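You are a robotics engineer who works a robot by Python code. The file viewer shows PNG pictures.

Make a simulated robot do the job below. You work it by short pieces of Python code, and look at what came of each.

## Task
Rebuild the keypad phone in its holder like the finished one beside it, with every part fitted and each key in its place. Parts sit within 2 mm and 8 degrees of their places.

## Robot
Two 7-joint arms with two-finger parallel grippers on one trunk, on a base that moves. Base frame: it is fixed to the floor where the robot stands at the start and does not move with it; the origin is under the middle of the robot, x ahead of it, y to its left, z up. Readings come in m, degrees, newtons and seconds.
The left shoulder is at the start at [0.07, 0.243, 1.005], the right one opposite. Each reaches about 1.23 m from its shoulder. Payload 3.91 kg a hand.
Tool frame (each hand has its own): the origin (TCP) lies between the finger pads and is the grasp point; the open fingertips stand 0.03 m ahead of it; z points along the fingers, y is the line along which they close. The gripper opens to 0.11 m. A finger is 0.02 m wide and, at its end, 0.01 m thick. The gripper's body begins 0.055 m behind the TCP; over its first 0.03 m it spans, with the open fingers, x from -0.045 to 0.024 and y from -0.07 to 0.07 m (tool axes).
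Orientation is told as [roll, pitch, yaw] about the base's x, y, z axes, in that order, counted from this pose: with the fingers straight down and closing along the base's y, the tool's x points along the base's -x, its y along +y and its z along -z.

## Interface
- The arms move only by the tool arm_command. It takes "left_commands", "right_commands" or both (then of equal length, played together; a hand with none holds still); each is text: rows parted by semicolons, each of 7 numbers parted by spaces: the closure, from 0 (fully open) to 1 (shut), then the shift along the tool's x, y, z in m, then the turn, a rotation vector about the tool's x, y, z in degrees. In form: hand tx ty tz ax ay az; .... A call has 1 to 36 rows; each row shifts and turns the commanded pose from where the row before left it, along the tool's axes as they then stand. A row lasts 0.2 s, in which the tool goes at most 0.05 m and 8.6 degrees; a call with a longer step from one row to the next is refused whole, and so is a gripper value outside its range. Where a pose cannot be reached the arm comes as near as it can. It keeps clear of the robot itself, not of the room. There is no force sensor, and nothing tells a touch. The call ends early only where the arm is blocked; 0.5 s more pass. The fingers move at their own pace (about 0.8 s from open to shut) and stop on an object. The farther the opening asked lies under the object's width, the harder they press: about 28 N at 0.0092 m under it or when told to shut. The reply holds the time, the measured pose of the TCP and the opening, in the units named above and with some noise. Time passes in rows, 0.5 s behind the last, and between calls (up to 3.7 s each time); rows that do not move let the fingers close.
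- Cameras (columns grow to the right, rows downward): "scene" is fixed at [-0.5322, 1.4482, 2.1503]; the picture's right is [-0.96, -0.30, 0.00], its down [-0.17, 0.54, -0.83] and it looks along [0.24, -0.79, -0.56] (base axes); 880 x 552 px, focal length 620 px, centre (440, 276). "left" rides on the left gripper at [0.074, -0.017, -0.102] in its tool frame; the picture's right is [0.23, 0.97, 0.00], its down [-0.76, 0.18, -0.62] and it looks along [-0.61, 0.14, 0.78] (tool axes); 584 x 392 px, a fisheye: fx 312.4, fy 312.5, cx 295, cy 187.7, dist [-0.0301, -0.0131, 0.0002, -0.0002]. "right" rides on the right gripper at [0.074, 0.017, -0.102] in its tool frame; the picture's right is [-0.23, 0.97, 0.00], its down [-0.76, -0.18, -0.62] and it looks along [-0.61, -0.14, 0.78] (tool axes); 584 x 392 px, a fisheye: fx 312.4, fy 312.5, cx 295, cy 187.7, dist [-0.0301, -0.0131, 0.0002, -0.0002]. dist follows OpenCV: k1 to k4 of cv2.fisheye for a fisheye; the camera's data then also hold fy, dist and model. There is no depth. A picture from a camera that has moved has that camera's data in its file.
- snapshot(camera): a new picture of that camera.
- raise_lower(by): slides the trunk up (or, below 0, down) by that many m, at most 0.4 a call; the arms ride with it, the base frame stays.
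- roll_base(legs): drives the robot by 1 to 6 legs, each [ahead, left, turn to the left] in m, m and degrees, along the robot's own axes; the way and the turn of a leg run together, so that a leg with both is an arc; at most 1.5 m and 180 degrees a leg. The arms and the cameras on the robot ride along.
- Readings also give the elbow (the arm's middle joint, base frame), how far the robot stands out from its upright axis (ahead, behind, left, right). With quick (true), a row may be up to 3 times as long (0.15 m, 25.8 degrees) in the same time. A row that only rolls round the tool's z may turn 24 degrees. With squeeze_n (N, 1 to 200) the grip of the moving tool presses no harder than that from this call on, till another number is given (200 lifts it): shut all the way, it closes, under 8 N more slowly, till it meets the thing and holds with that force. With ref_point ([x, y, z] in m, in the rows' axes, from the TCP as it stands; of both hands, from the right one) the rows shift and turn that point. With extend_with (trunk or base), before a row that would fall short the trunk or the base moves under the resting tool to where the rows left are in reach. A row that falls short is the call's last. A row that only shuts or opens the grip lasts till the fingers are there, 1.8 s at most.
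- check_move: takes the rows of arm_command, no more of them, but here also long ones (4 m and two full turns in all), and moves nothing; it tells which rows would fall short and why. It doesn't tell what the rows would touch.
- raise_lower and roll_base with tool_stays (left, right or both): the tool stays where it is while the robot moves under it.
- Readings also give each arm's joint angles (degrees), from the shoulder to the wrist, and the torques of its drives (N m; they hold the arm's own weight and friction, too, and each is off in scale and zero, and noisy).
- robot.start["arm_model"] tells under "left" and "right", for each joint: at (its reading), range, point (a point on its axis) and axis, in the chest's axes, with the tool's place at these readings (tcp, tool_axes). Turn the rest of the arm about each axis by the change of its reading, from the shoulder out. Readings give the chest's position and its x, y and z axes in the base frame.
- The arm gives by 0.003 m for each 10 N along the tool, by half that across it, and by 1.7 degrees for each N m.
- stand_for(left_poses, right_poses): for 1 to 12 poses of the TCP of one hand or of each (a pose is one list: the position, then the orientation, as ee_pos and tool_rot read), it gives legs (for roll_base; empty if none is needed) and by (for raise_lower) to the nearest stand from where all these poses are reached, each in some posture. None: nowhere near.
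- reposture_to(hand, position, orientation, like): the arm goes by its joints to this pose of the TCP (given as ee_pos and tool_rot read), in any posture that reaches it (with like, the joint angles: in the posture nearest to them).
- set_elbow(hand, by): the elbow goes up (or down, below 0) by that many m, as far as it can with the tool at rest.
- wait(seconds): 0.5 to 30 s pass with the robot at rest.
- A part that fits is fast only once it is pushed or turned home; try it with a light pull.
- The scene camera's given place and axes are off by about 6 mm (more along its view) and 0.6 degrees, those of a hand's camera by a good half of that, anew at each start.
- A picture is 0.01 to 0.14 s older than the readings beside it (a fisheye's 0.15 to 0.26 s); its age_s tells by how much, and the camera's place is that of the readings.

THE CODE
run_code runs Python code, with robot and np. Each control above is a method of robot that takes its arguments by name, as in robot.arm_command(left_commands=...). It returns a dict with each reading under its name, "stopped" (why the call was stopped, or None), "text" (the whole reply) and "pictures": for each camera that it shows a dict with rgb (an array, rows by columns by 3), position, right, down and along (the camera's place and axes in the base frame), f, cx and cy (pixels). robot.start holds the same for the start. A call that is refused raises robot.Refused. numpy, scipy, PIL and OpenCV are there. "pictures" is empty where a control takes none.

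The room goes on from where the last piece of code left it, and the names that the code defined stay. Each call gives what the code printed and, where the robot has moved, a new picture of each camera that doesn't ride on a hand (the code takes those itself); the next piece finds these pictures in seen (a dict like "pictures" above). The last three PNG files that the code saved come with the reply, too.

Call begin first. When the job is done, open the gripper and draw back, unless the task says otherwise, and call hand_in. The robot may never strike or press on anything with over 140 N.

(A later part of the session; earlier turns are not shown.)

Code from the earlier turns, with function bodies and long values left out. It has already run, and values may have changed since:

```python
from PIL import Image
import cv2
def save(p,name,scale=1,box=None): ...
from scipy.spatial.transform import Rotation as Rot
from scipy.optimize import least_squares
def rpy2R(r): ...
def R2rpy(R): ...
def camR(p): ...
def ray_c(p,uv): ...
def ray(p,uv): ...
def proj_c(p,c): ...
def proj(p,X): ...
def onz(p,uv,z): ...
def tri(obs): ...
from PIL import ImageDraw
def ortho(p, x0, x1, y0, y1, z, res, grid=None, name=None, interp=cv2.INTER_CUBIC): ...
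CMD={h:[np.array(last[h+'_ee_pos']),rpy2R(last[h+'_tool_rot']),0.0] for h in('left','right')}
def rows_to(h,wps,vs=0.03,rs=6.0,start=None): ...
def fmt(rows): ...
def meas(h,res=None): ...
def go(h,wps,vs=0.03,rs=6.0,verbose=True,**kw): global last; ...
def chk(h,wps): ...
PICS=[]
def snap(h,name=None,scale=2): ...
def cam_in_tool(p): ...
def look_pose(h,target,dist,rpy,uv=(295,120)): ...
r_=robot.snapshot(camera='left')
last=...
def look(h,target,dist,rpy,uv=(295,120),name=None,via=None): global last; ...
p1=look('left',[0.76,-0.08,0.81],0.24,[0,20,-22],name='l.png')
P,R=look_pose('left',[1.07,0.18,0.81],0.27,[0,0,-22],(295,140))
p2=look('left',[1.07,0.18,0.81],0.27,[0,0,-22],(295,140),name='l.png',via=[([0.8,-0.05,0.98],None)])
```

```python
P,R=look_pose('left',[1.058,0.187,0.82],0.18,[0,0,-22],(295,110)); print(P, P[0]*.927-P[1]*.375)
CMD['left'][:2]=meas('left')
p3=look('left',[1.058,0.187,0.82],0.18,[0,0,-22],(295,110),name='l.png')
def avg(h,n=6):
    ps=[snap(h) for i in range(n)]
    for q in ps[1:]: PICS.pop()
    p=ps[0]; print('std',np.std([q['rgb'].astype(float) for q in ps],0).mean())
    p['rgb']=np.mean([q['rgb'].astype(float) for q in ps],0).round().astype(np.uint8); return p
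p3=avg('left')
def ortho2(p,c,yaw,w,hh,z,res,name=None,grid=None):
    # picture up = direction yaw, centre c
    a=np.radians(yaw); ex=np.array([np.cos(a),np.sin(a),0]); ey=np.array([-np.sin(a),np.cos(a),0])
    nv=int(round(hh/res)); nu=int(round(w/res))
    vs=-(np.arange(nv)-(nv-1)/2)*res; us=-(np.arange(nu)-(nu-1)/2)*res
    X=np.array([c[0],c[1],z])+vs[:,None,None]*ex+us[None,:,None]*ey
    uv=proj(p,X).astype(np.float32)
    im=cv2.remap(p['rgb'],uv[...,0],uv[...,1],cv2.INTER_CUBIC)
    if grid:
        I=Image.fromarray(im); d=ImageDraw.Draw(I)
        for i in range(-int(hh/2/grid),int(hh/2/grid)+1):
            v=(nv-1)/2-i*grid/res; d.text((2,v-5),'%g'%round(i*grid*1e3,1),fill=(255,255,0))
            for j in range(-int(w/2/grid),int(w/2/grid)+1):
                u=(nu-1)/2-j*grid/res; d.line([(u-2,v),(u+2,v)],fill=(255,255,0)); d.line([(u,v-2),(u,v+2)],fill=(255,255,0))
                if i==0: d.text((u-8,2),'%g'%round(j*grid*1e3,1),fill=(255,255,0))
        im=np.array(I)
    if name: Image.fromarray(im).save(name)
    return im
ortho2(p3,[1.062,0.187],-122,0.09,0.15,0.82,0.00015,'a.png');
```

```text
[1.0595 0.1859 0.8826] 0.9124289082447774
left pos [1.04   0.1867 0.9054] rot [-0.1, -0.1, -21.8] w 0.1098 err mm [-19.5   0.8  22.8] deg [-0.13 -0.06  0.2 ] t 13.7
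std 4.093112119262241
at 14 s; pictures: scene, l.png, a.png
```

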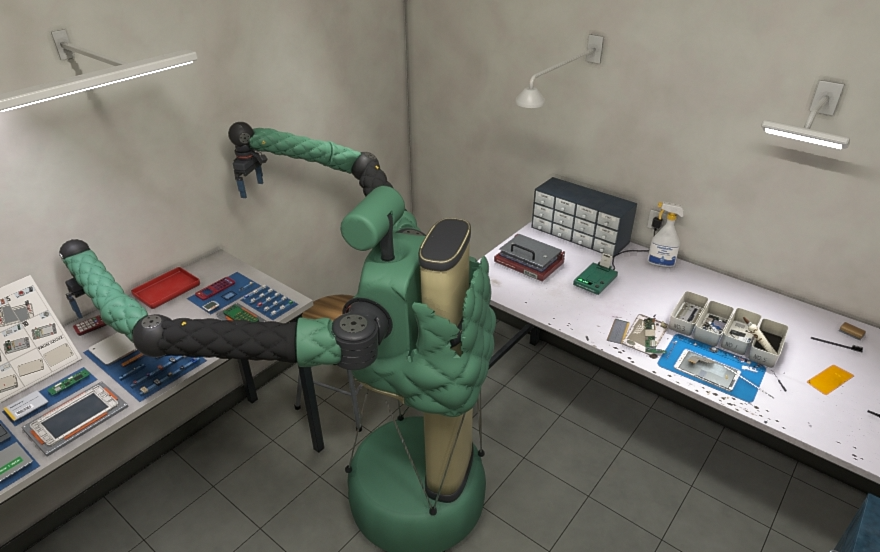

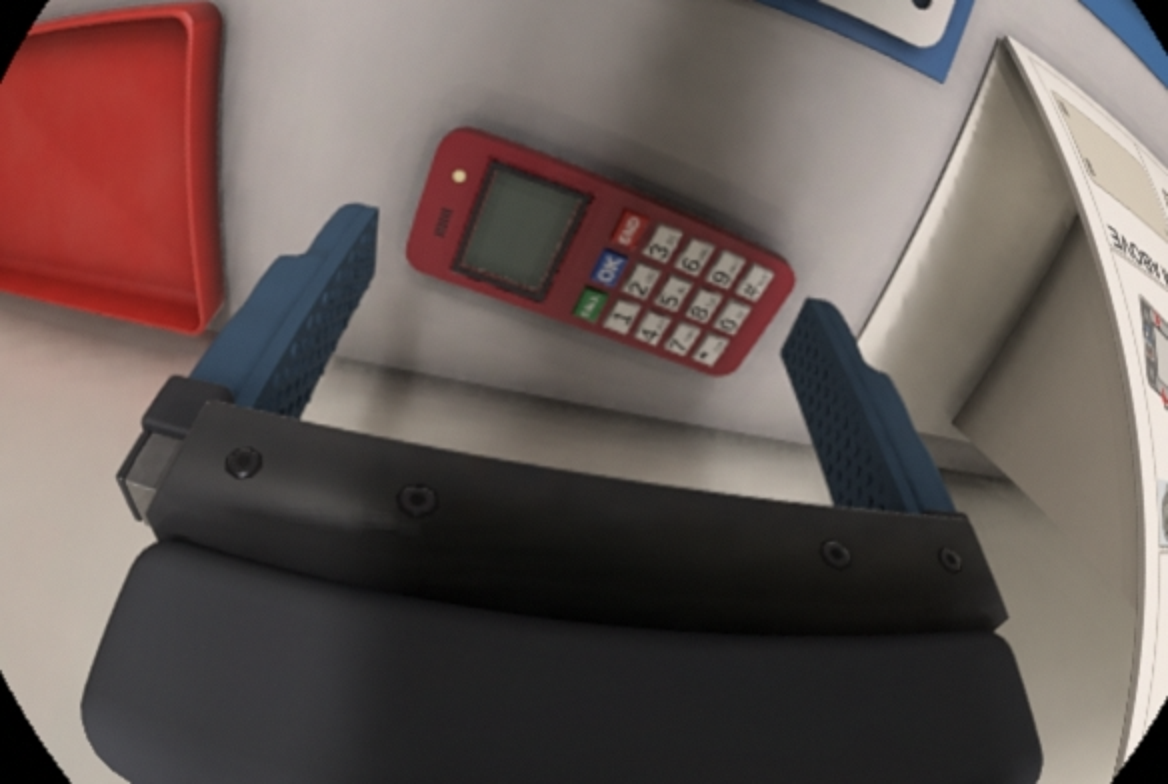

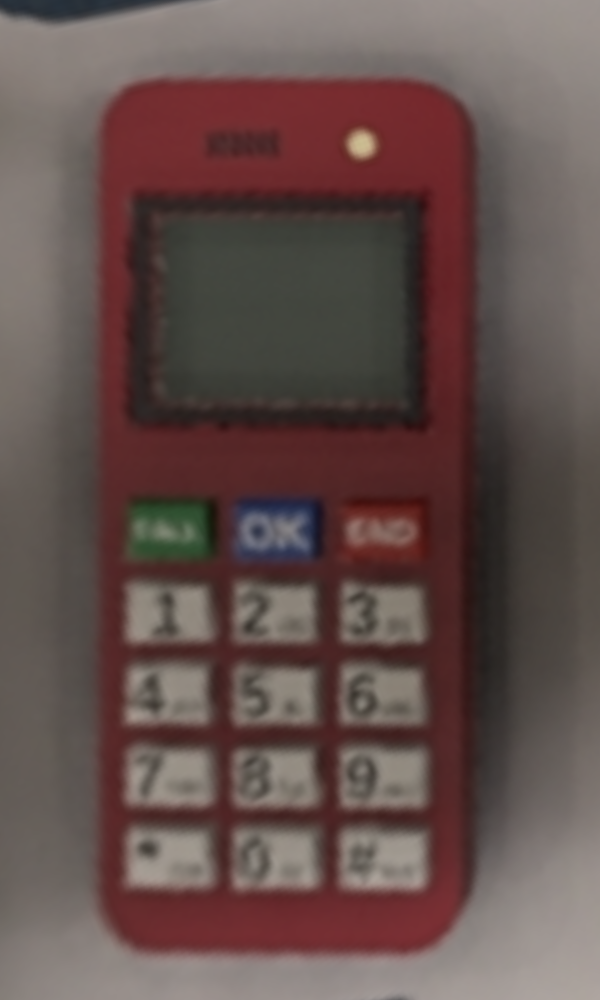

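```python
print(last['text'])
CMD['left'][:2]=meas('left')
chk('left',[(P,R)])
```

```text
clock: 14.2
left_ee_pos: [1.0403, 0.1864, 0.9055]
left_tool_rot: [-0.1, -0.1, -21.8]
left_width: 0.1098
left_joint angles: [94.4, 22.0, -85.9, 52.6, -90.4, 96.4, -171.1]
left_joint torques: [60.7, 2.41, 15.28, 2.47, -0.19, 0.22, 0.28]
left_elbow: [0.5828, 0.4098, 1.0463]
right_ee_pos: [0.7335, -0.3577, 1.1192]
right_tool_rot: [0.1, 0.0, 0.0]
right_width: 0.11
right_joint angles: [103.9, 55.1, -73.6, 99.4, -77.0, 115.4, -131.7]
right_joint torques: [40.8, -5.75, 18.07, -1.5, 0.11, -0.07, 0.01]
right_elbow: [0.3931, -0.6663, 1.0955]
trunk travel left (down, up): [-0.45, 0.49]
robot x, y, heading: [-0.0012, -0.0023, -0.3]
stands out: [1.097, 0.27, 0.494, 0.759]
chest position: [0.0111, -0.0021, 1.0019]
chest axes: [[0.9999, 0.0, -0.0113], [0.0, 1.0, 0.0018], [0.0113, -0.0018, 0.9999]]
left hand would fall short: row 1 (row 1: joint 7 at its end (1 is at the shoulder); short by 0.029 m and 0.0 degrees; another posture of the arm reaches the last pose; with extend_with the robot looks for a place from which the rows are in reach)
at 14 s; pictures: scene
```

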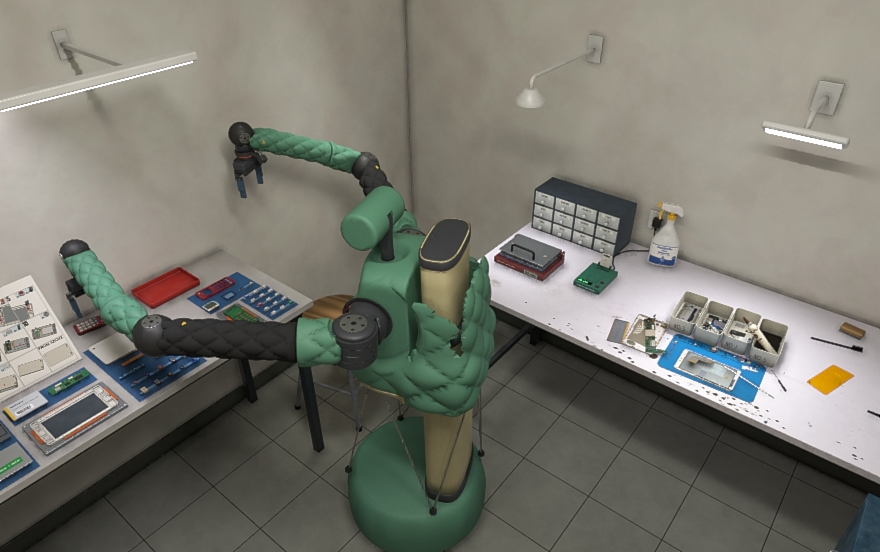

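```python
def go(h,wps,vs=0.03,rs=6.0,verbose=True,rebase=True,**kw):
    global last
    if rebase: CMD[h][:2]=meas(h)
    rows,end=rows_to(h,wps,vs,rs)
    for i in range(0,len(rows),36):
        res=robot.arm_command(**{h+'_commands':fmt(rows[i:i+36])},**kw); last=res
        extra=[ln for ln in res['text'].split('\n') if not ln.startswith(('clock','left_','right_','trunk travel','robot x','stands out','chest '))]
        if res['stopped'] or extra:
            print('STOPPED' if res['stopped'] else 'NOTE',res['stopped'],extra)
            if res['stopped'] or 'short' in ' '.join(extra):
                p,R=meas(h); CMD[h]=[p,R,rows[i:i+36][-1][0]]; raise RuntimeError('move ended early at %s'%p)
    CMD[h]=end
    p,R=meas(h)
    if verbose: print(h,'pos',p,'rot',res[h+'_tool_rot'],'w',res[h+'_width'],'err mm',np.round((p-end[0])*1e3,1),'deg',np.round(Rot.from_matrix(R@end[1].T).as_rotvec(degrees=True),2),'j7',res[h+'_joint angles'][6],'t',res['clock'])
    return res
go('left',[([0.95,0.15,0.98],None),([0.62,0.03,0.98],None)])
T=[0.60,0.035,0.82]
CAL=[]
for dist,rpy,uv in [(0.25,[0,20,-22],(295,110)),(0.19,[0,0,-22],(295,110)),(0.19,[0,25,-50],(295,120)),(0.2,[15,10,10],(260,100)),(0.2,[0,0,68],(295,110)),(0.27,[0,20,68],(330,60))]:
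    P,R=look_pose('left',T,dist,rpy,uv); print(P)
    assert P[2]>0.87
    look('left',T,dist,rpy,uv); CAL.append(avg('left',4))
def sheet(ps,name,cols=3,scale=1):
    ims=[p['rgb'] if isinstance(p,dict) else p for p in ps]
    while len(ims)%cols: ims.append(np.zeros_like(ims[0]))
    im=Image.fromarray(np.vstack([np.hstack(ims[i:i+cols]) for i in range(0,len(ims),cols)]))
    if scale!=1: im=im.resize((int(im.width*scale),int(im.height*scale)),Image.BICUBIC)
    im.save(name)
sheet(CAL,'a.png')
```

```text
NOTE None ["left joints allow a turn about the tool's z of: [50.0, -320.0]"]
left pos [0.6216 0.0289 0.98  ] rot [-0.1, -0.1, -21.8] w 0.1098 err mm [ 1.6 -1.1  0. ] deg [0. 0. 0.] j7 -116.5 t 18.6
[0.6147 0.0215 0.9478]
NOTE None ["left joints allow a turn about the tool's z of: [50.0, -330.0]"]
left pos [0.6128 0.0202 0.9483] rot [-0.1, 20.0, -21.9] w 0.1098 err mm [-1.9 -1.3  0.5] deg [-0.09  0.04  0.13] j7 -119.2 t 19.9
std 3.0746105799262438
[0.5974 0.0345 0.8917]
NOTE None ["left joints allow a turn about the tool's z of: [50.0, -290.0]"]
left pos [0.5969 0.0361 0.8913] rot [0.0, -0.2, -22.3] w 0.1098 err mm [-0.5  1.6 -0.4] deg [-0.08 -0.19 -0.3 ] j7 -115.7 t 21.6
std 1.3330351625695402
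[0.6123 0.0162 0.8859]
NOTE None ["left joints allow a turn about the tool's z of: [30.0, -350.0]"]
left pos [0.6134 0.0144 0.8838] rot [0.3, 25.1, -49.6] w 0.1098 err mm [ 1.1 -1.8 -2.1] deg [ 0.25 -0.14  0.27] j7 -145.7 t 23.8
std 4.90466942525232
[0.6101 0.0355 0.9045]
NOTE None ["left joints allow a turn about the tool's z of: [80.0, -290.0]"]
left pos [0.6102 0.0366 0.9058] rot [15.1, 10.2, 9.7] w 0.1098 err mm [0.1 1.1 1.3] deg [ 0.06  0.21 -0.32] j7 -91.3 t 26.9
std 4.161717306735099
[0.5998 0.0284 0.9008]
NOTE None ["left joints allow a turn about the tool's z of: [140.0, -220.0]"]
left pos [0.6009 0.0286 0.9001] rot [-0.1, 0.2, 68.5] w 0.1098 err mm [ 1.1  0.2 -0.7] deg [-0.22 -0.02  0.5 ] j7 -28.9 t 30.1
std 5.292224381891946
[0.651  0.0863 0.9637]
NOTE None ["left joints allow a turn about the tool's z of: [130.0, -250.0]"]
left pos [0.651  0.0865 0.9625] rot [0.0, 19.7, 67.7] w 0.1098 err mm [ 0.   0.2 -1.2] deg [ 0.28 -0.11 -0.3 ] j7 -46.5 t 32.5
std 4.148731196637987
at 33 s; pictures: scene, a.png
```

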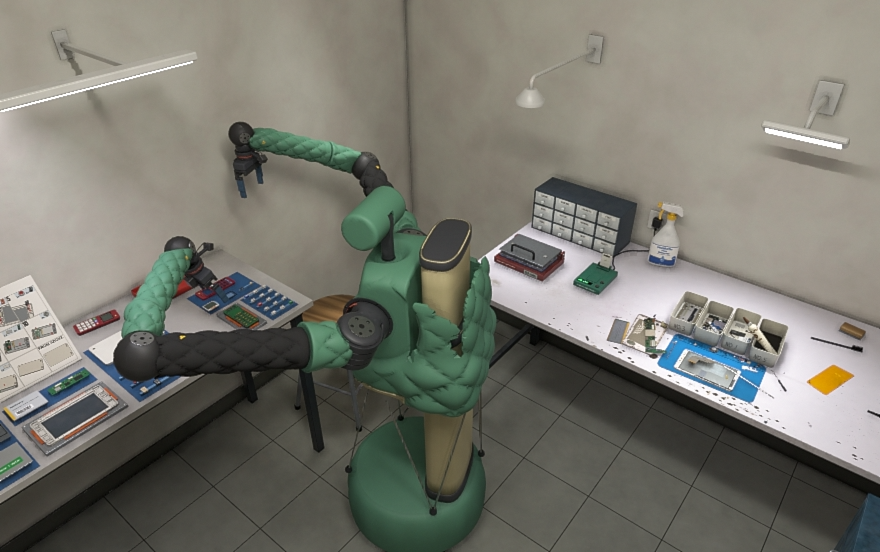

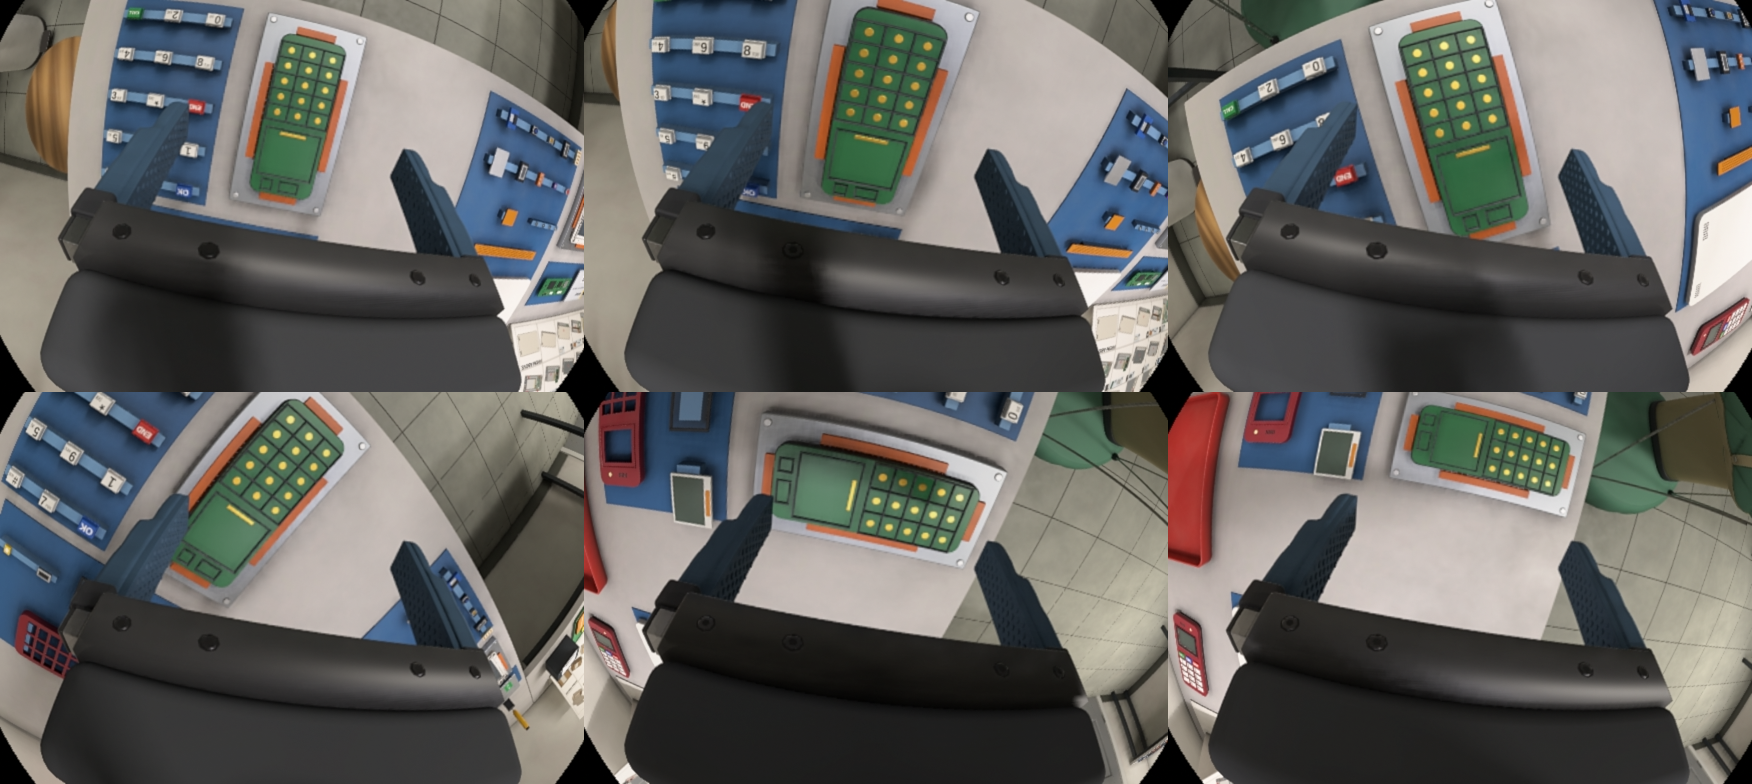

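```python
import inspect
def go(h,wps,vs=0.03,rs=6.0,verbose=True,rebase=True,**kw):
    global last
    if rebase: CMD[h][:2]=meas(h)
    rows,end=rows_to(h,wps,vs,rs)
    for i in range(0,len(rows),36):
        res=robot.arm_command(**{h+'_commands':fmt(rows[i:i+36])},**kw); last=res
        extra=[ln for ln in res['text'].split('\n') if not ln.startswith(('clock','left_','right_','trunk travel','robot x','stands out','chest ')) and 'joints allow a turn' not in ln]
        if res['stopped'] or extra:
            print('STOPPED' if res['stopped'] else 'NOTE',res['stopped'],extra)
            if res['stopped'] or 'short' in ' '.join(extra):
                p,R=meas(h); CMD[h]=[p,R,rows[i:i+36][-1][0]]; raise RuntimeError('move ended early at %s'%p)
    CMD[h]=end
    p,R=meas(h)
    if verbose: print(h,'pos',p,'rot',res[h+'_tool_rot'],'w',res[h+'_width'],'err mm',np.round((p-end[0])*1e3,1),'deg',np.round(Rot.from_matrix(R@end[1].T).as_rotvec(degrees=True),2),'j7',res[h+'_joint angles'][6],'t',res['clock'])
    return res
def avg(h,n=3):
    ps=[snap(h) for i in range(n)]
    for q in ps[1:]: PICS.pop()
    p=ps[0]
    p['rgb']=np.mean([q['rgb'].astype(float) for q in ps],0).round().astype(np.uint8); return p
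T=[0.58,0.045,0.82]
for dist,rpy,uv in [(0.18,[0,30,80],(295,130)),(0.2,[-15,10,120],(295,110)),(0.18,[0,0,158],(295,130)),(0.24,[0,25,158],(295,120)),(0.2,[10,10,200],(295,100)),(0.18,[0,0,248],(295,120)),(0.25,[0,20,248],(295,100))]:
    P,R=look_pose('left',T,dist,rpy,uv)
    assert P[2]>0.87,P
    look('left',T,dist,rpy,uv); CAL.append(avg('left'))
sheet(CAL[6:],'a.png')
```

```text
left pos [0.5886 0.0658 0.8736] rot [-0.1, 30.2, 79.9] w 0.1098 err mm [ 2.1  0.1 -0.4] deg [-0.21 -0.05 -0.05] j7 -30.7 t 34.4
left pos [0.5572 0.0438 0.8991] rot [-15.1, 10.1, 120.4] w 0.1098 err mm [-2.9  1.6  0.5] deg [-0.04 -0.14  0.42] j7 40.3 t 37.2
left pos [0.586  0.0465 0.8785] rot [0.0, 0.1, 158.1] w 0.1098 err mm [-2.8  2.   1. ] deg [-0.04 -0.09  0.1 ] j7 60.6 t 39.6
left pos [0.5616 0.0583 0.9351] rot [0.4, 25.0, 158.2] w 0.1098 err mm [-0.9 -2.  -0.5] deg [-0.34  0.14  0.03] j7 76.0 t 41.6
left pos [0.5635 0.056  0.9002] rot [9.9, 9.9, -160.0] w 0.1098 err mm [ 1.8  1.2 -0.6] deg [0.06 0.13 0.02] j7 111.1 t 44.0
left pos [0.5814 0.0496 0.8788] rot [-0.2, 0.2, -112.1] w 0.1098 err mm [ 1.7  0.9 -1.3] deg [ 0.26  0.11 -0.1 ] j7 149.7 t 46.9
left pos [0.5653 0.0228 0.9495] rot [0.2, 19.6, -111.7] w 0.1098 err mm [0.2 0.4 1.2] deg [-0.44 -0.03  0.23] j7 155.4 t 48.7
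at 49 s; pictures: scene, a.png
```

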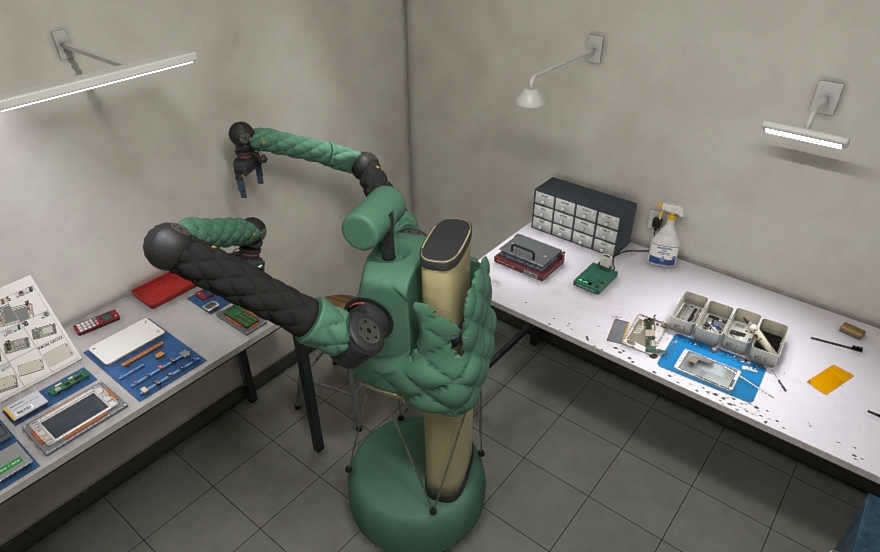

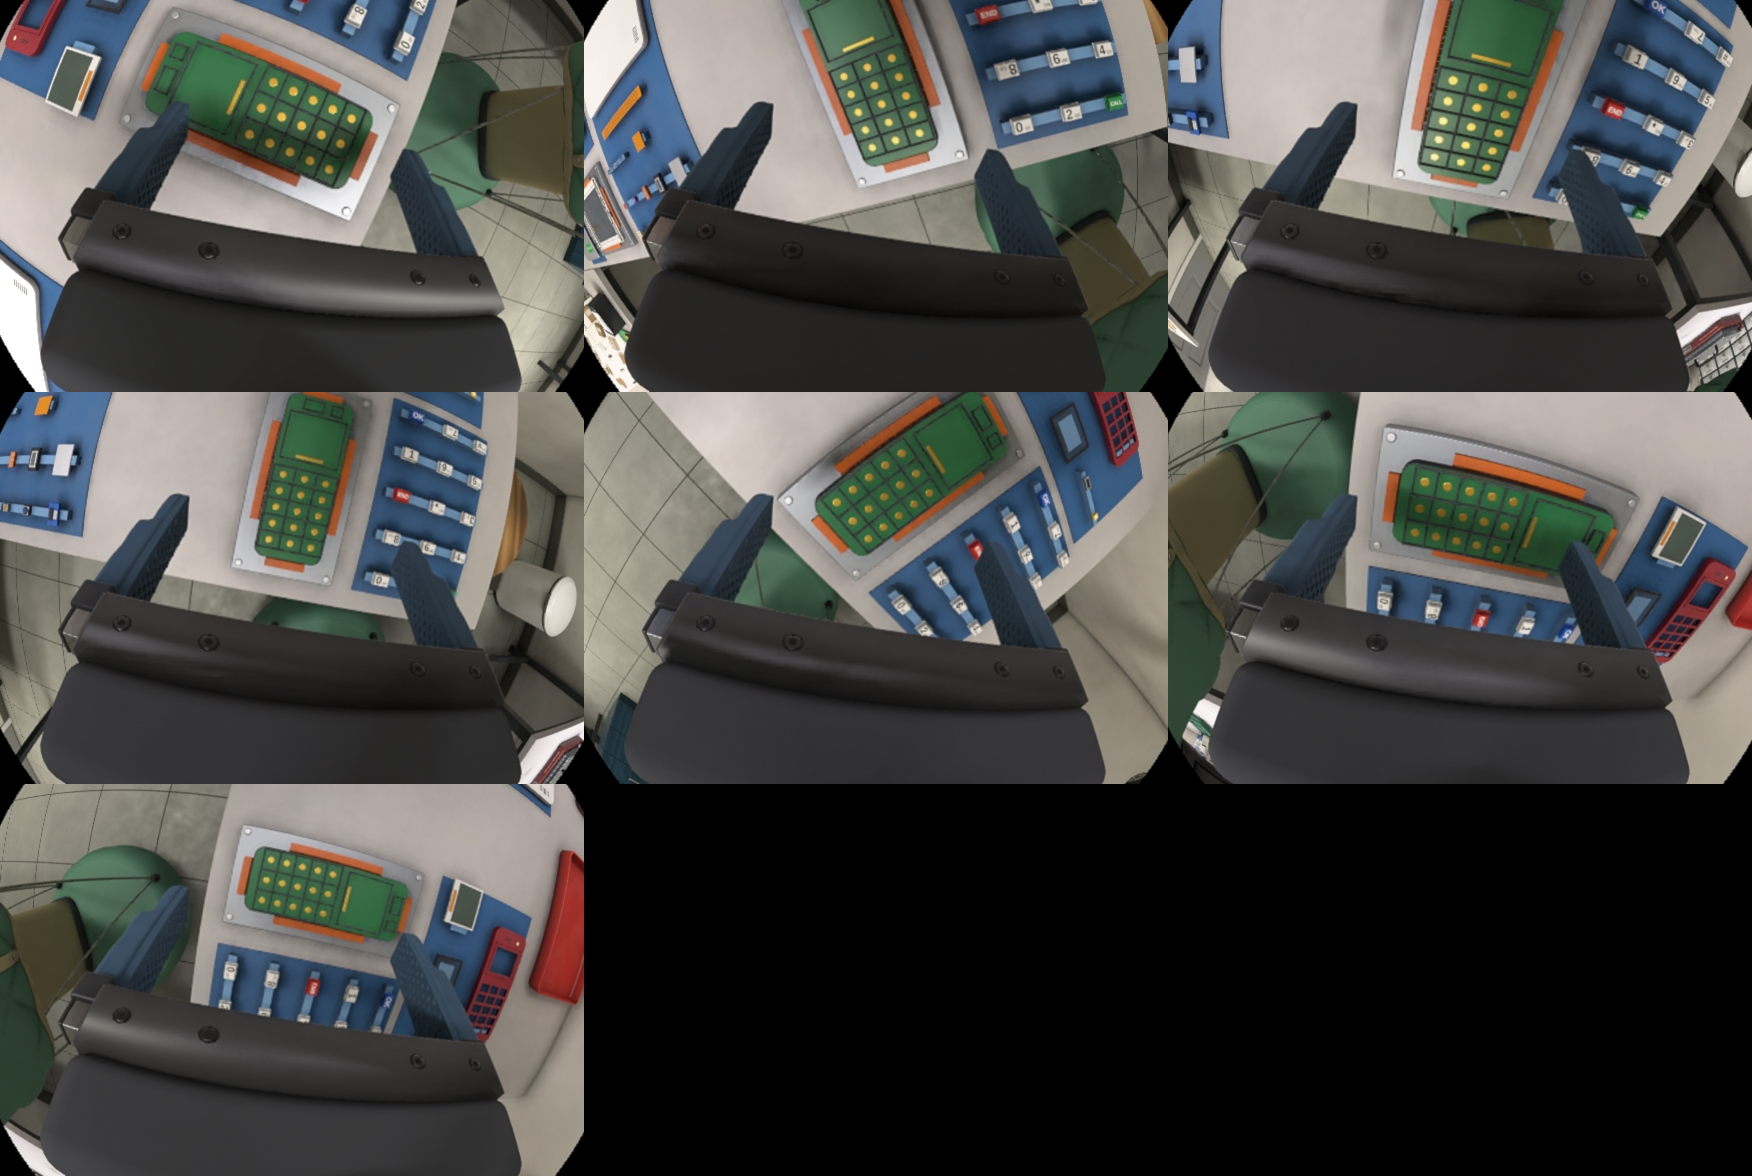

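```python
from scipy import ndimage as ndi
from scipy.optimize import linear_sum_assignment
def dots(p,c0=(0.575,0.045,0.818),rad=0.05):
    im=p['rgb'].astype(float)
    r_,g_,b_=im[...,0],im[...,1],im[...,2]
    sc=r_-b_
    m=(sc>45)&(g_>0.72*r_)&(r_>0.9*g_)
    lab,n=ndi.label(m); out=[]
    for i in range(1,n+1):
        mm=lab==i; a=mm.sum()
        if a<6 or a>260: continue
        yy,xx=np.nonzero(mm)
        ev=np.linalg.eigvalsh(np.cov(xx,yy))
        if ev[1]>4.5*ev[0]: continue
        md=ndi.binary_dilation(mm,iterations=2); ring=ndi.binary_dilation(md,iterations=1)&~md
        bg=np.median(sc[ring]); top=np.percentile(sc[mm],70)
        w=np.clip((sc-bg)/(top-bg)-0.25,0,0.5)*md
        cy,cx=ndi.center_of_mass(w)
        X=onz(p,(cx,cy),c0[2])
        if np.linalg.norm(X[:2]-c0[:2])<rad: out.append((cx,cy))
    return np.array(out)
def gridpts(c,yaw,pu,pv):
    a=np.radians(yaw); ev=np.array([np.cos(a),np.sin(a),0]); eu=np.array([-np.sin(a),np.cos(a),0])
    return np.array([np.array(c)+ev*pv*(2-i)+eu*pu*(1-j) for i in range(5) for j in range(3)])
OBS=[]
for p in CAL:
    d=dots(p); X=onz(p,d,0.818)
    print(p['id'],len(d),X.mean(0))
    if len(d)==15:
        G=gridpts(X.mean(0),-22.5,0.0165,0.013)
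        i,j=linear_sum_assignment(np.linalg.norm(G[:,None]-X[None],axis=2)); OBS.append((p,d[j]))
def corr(p,x):
    q=dict(p); Rc=camR(p); q['position']=p['position']+Rc@x[:3]; R2=Rc@Rot.from_rotvec(x[3:6]).as_matrix()
    q['right'],q['down'],q['along']=R2.T; return q
def resid(x):
    G=gridpts(x[6:9],x[9],x[10],x[11])
    return np.concatenate([(proj(corr(p,x),G)-d).ravel() for p,d in OBS])
x0=np.r_[np.zeros(6),0.575,0.045,0.818,-22.5,0.0165,0.013]
sol=least_squares(resid,x0,x_scale=[1e-3]*3+[1e-2]*3+[1e-3]*3+[1,1e-4,1e-4])
print(sol.x[:3]*1e3,np.degrees(sol.x[3:6]),sol.x[6:]*[1e3,1e3,1e3,1,1e3,1e3]); rr=sol.fun.reshape(-1,15,2)
print(np.sqrt((rr**2).mean())); print(np.c_[rr.mean(1),rr.std(1)])
```

```text
14 15 [0.579  0.0433 0.818 ]
16 15 [0.5799 0.0427 0.818 ]
18 15 [0.5801 0.0427 0.818 ]
20 15 [0.5788 0.0446 0.818 ]
22 15 [0.5796 0.0437 0.818 ]
24 15 [0.5796 0.0426 0.818 ]
26 15 [0.5796 0.0423 0.818 ]
28 15 [0.5793 0.0416 0.818 ]
30 15 [0.579  0.0425 0.818 ]
32 15 [0.5803 0.0426 0.818 ]
34 15 [0.58   0.0418 0.818 ]
36 15 [0.5803 0.0423 0.818 ]
38 15 [0.5814 0.0422 0.818 ]
[-0.52   -0.9338 -4.02  ] [-0.6029  0.265  -1.0166] [579.6463  42.447  818.9175 -21.5827  17.0305  13.026 ]
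0.6631263697397585
[[ 0.1486  0.462   0.1034  0.0919]
 [ 0.7376  0.7197  0.0914  0.0995]
 [ 0.7364 -0.3904  0.0948  0.0877]
 [-1.4551  0.4079  0.1683  0.1459]
 [-0.1305 -0.9679  0.0837  0.0864]
 [ 0.8746  0.4635  0.0465  0.0812]
 [ 0.5702 -0.1463  0.0868  0.0862]
 [-0.7703  0.4949  0.0825  0.0908]
 [ 0.3183 -0.5424  0.2037  0.0862]
 [ 0.9198 -0.1884  0.0617  0.0509]
 [-0.1328  0.1699  0.1006  0.0739]
 [-0.5335  0.2494  0.1252  0.1076]
 [-1.2705 -0.687   0.1276  0.1056]]
at 49 s; pictures: none, as the robot has not moved
```

```python
XC={'left':sol.x[:6].copy()}
BC=sol.x[6:9].copy(); BY=sol.x[9]
G=gridpts(BC,BY,0.017,0.013)
def refine(p,d):
    q=corr(p,XC[p['hand']])
    def mv(x):
        q2=dict(q); dR=Rot.from_rotvec(x[3:]).as_matrix(); q2['position']=BC+dR@(q['position']-BC)+x[:3]
        q2['right'],q2['down'],q2['along']=(dR@camR(q)).T; return q2
    so=least_squares(lambda x:np.r_[(proj(mv(x),G)-d).ravel()/0.08,x[:3]/0.0007,x[3:]/np.radians(0.15)],np.zeros(6),x_scale=1e-3)
    return mv(so.x),so.x
CR=[]
for p,d in OBS:
    q,x=refine(p,d); CR.append(q); print(p['id'],x[:3]*1e3,np.degrees(x[3:]))
c=BC+0.03*np.array([np.cos(np.radians(BY)),np.sin(np.radians(BY)),0])
ims=[ortho2(CR[i],c,BY,0.08,0.16,BC[2],0.00016,grid=0.01) for i in (1,6,11)]
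sheet(ims,'a.png')
save(CAL[8],'b.png',5,(380,0,584,200))
save(CAL[11],'c.png',5,(180,20,480,250))
```

```text
14 [0.3831 0.0235 0.406 ] [-0.0023  0.0051 -0.1192]
16 [ 0.6667  0.3579 -0.4225] [0.29   0.0376 0.132 ]
18 [ 0.0642  0.5977 -0.8388] [0.0531 0.0673 0.0258]
20 [ 0.5204 -0.9462  0.3726] [0.0757 0.102  0.0844]
22 [ 0.0157 -0.5556 -0.3504] [0.0021 0.1767 0.0196]
24 [-0.7716  0.4907 -0.1173] [ 0.058  -0.0736 -0.0506]
26 [-0.4276 -0.1279 -0.6565] [-0.0892 -0.032  -0.0331]
28 [ 0.097   0.8061 -0.6718] [-0.0661  0.0394 -0.0333]
30 [ 0.538  -0.2445  0.4148] [-0.2531 -0.3555  0.0105]
32 [ 0.0086 -0.782  -0.451 ] [0.0302 0.0339 0.084 ]
34 [-0.2297 -0.1923 -0.6025] [-0.1165 -0.159   0.14  ]
36 [-0.3336 -0.0566  0.1383] [ 0.2692 -0.2968  0.0031]
38 [-0.8072  0.5619 -1.9446] [-0.0013  0.0279  0.0375]
at 49 s; pictures: a.png, b.png, c.png
```

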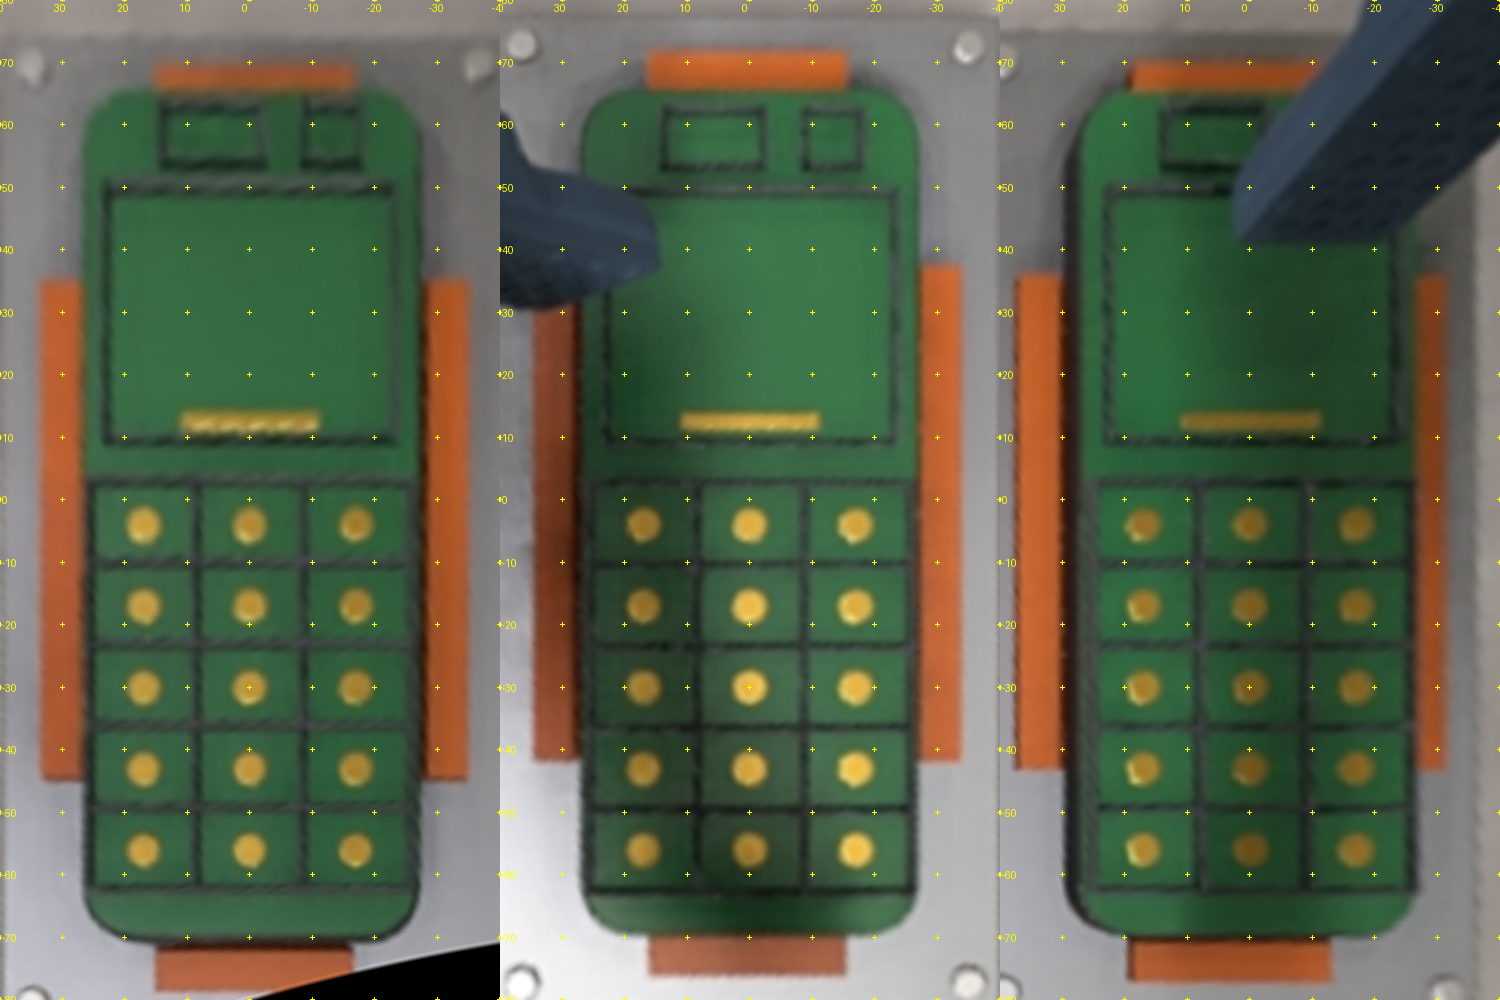

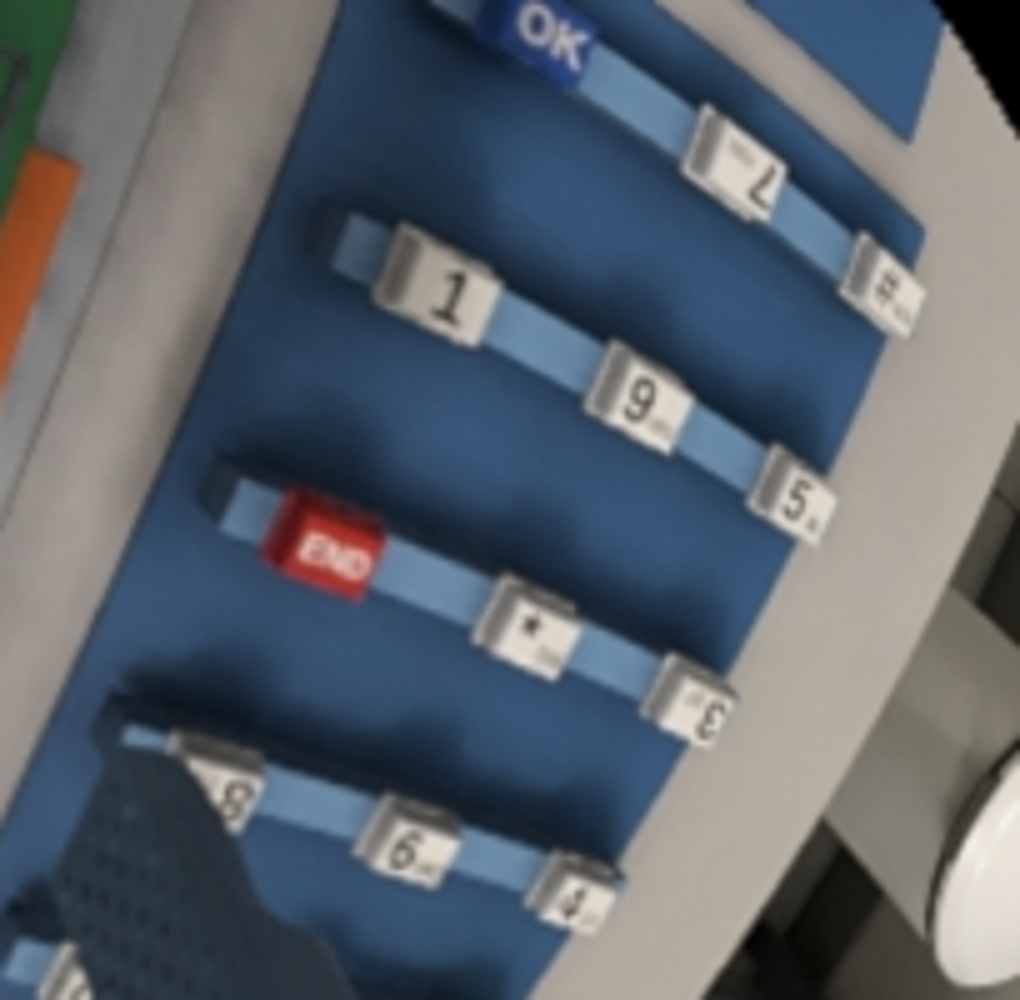

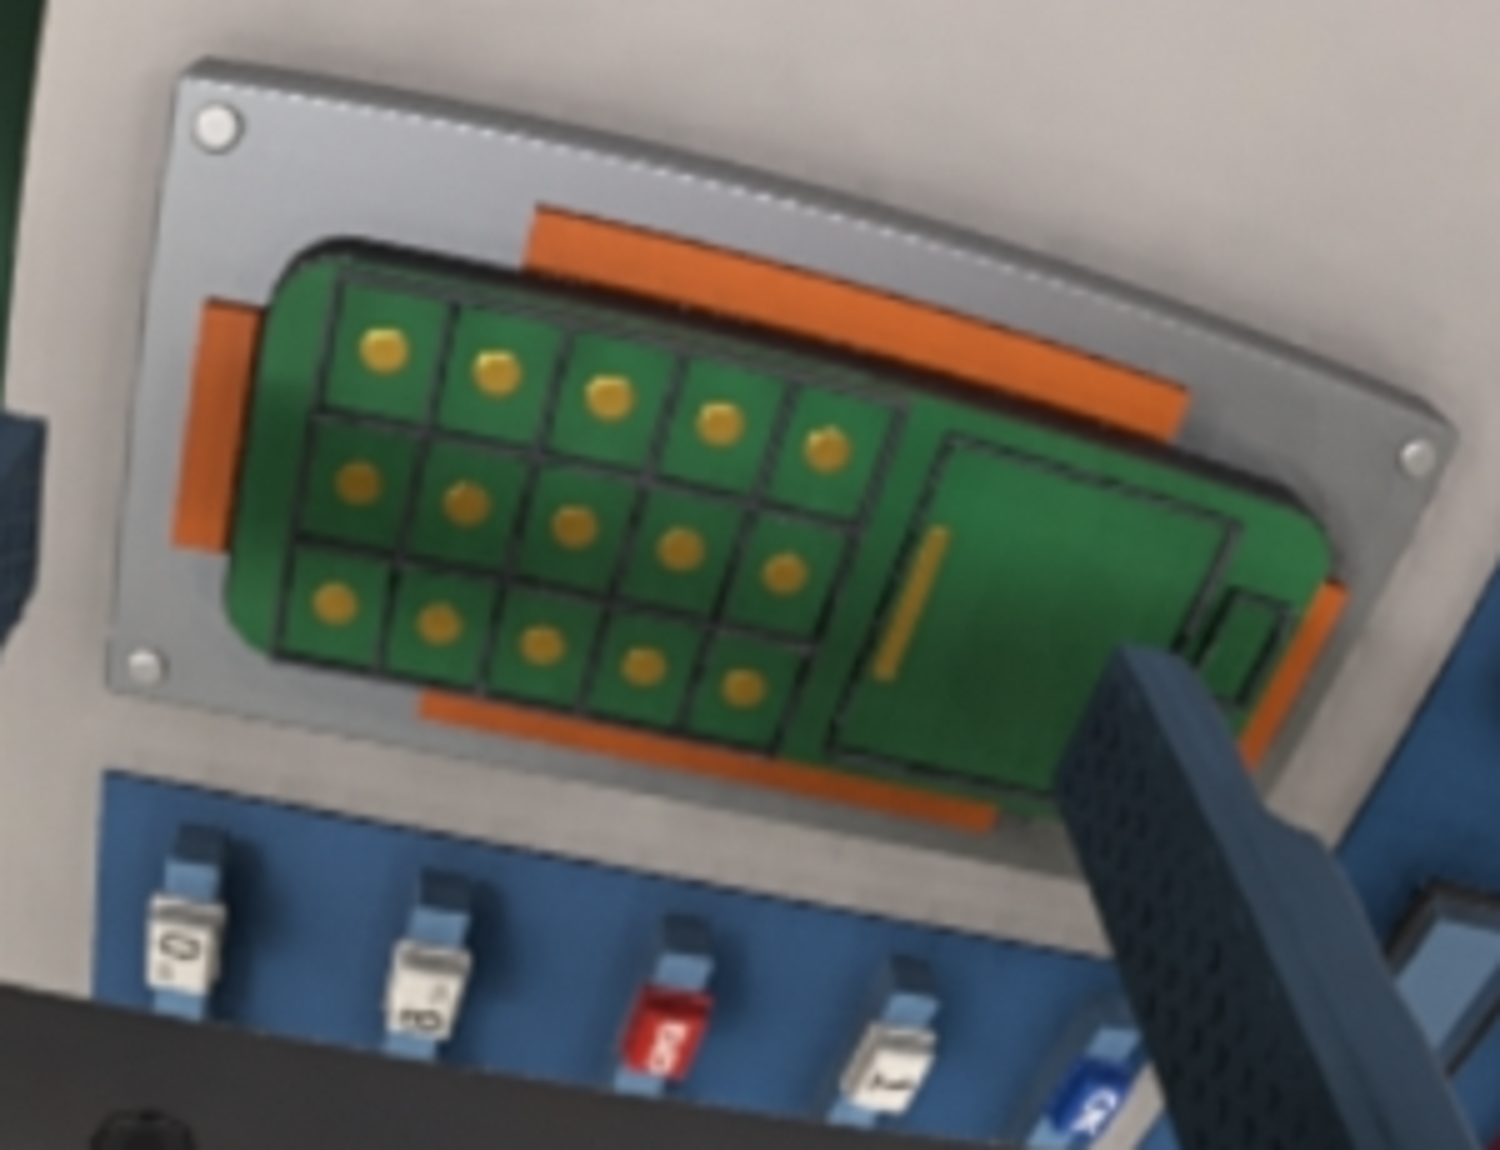

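```python
go('left',[([0.63,0.10,0.95],rpy2R([0,0,158])),([0.70,0.12,0.90],rpy2R([0,0,68]))])
FP=[]
for g in (0.0,0.3,0.6,0.82,0.92,1.0):
    go('left',[(None,None,g)]); last=robot.wait(seconds=0.8); p=avg('left'); p['w']=last['left_width']; FP.append(p); print(g,p['w'])
sheet([p['rgb'][70:260,120:460] for p in FP],'a.png',2,2.5)
```

```text
left pos [0.7    0.1185 0.8979] rot [0.2, 0.1, 67.9] w 0.1098 err mm [ 0.  -1.5 -2.1] deg [-0.02  0.22 -0.1 ] j7 -43.1 t 55.9
left pos [0.6995 0.1182 0.8976] rot [0.2, 0.1, 68.0] w 0.1098 err mm [-0.5 -0.3 -0.3] deg [0.  0.  0.1] j7 -42.9 t 56.2
0.0 0.1098
left pos [0.6994 0.1183 0.8964] rot [0.2, 0.1, 68.1] w 0.0771 err mm [-0.1  0.2 -1.2] deg [ 0.13  0.06 -0.  ] j7 -42.8 t 57.6
0.3 0.0771
left pos [0.6993 0.1174 0.898 ] rot [-0.1, -0.3, 68.1] w 0.0438 err mm [-0.1 -0.9  1.6] deg [ 0.26 -0.43 -0.  ] j7 -42.7 t 59.2
0.6 0.0438
left pos [0.699  0.1172 0.8976] rot [-0.1, -0.4, 68.1] w 0.0201 err mm [-0.3 -0.2 -0.4] deg [ 0.09 -0.04  0.  ] j7 -42.6 t 60.6
0.82 0.0201
left pos [0.6987 0.1167 0.8972] rot [-0.3, 0.1, 68.1] w 0.0081 err mm [-0.3 -0.5 -0.4] deg [-0.54  0.   -0.  ] j7 -42.7 t 62.0
0.92 0.0081
left pos [0.6987 0.1171 0.8973] rot [-0.2, 0.1, 68.1] w 0.0 err mm [0.  0.5 0.1] deg [ 0.04  0.09 -0.  ] j7 -42.7 t 63.4
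1.0 0.0
at 64 s; pictures: scene, a.png
```

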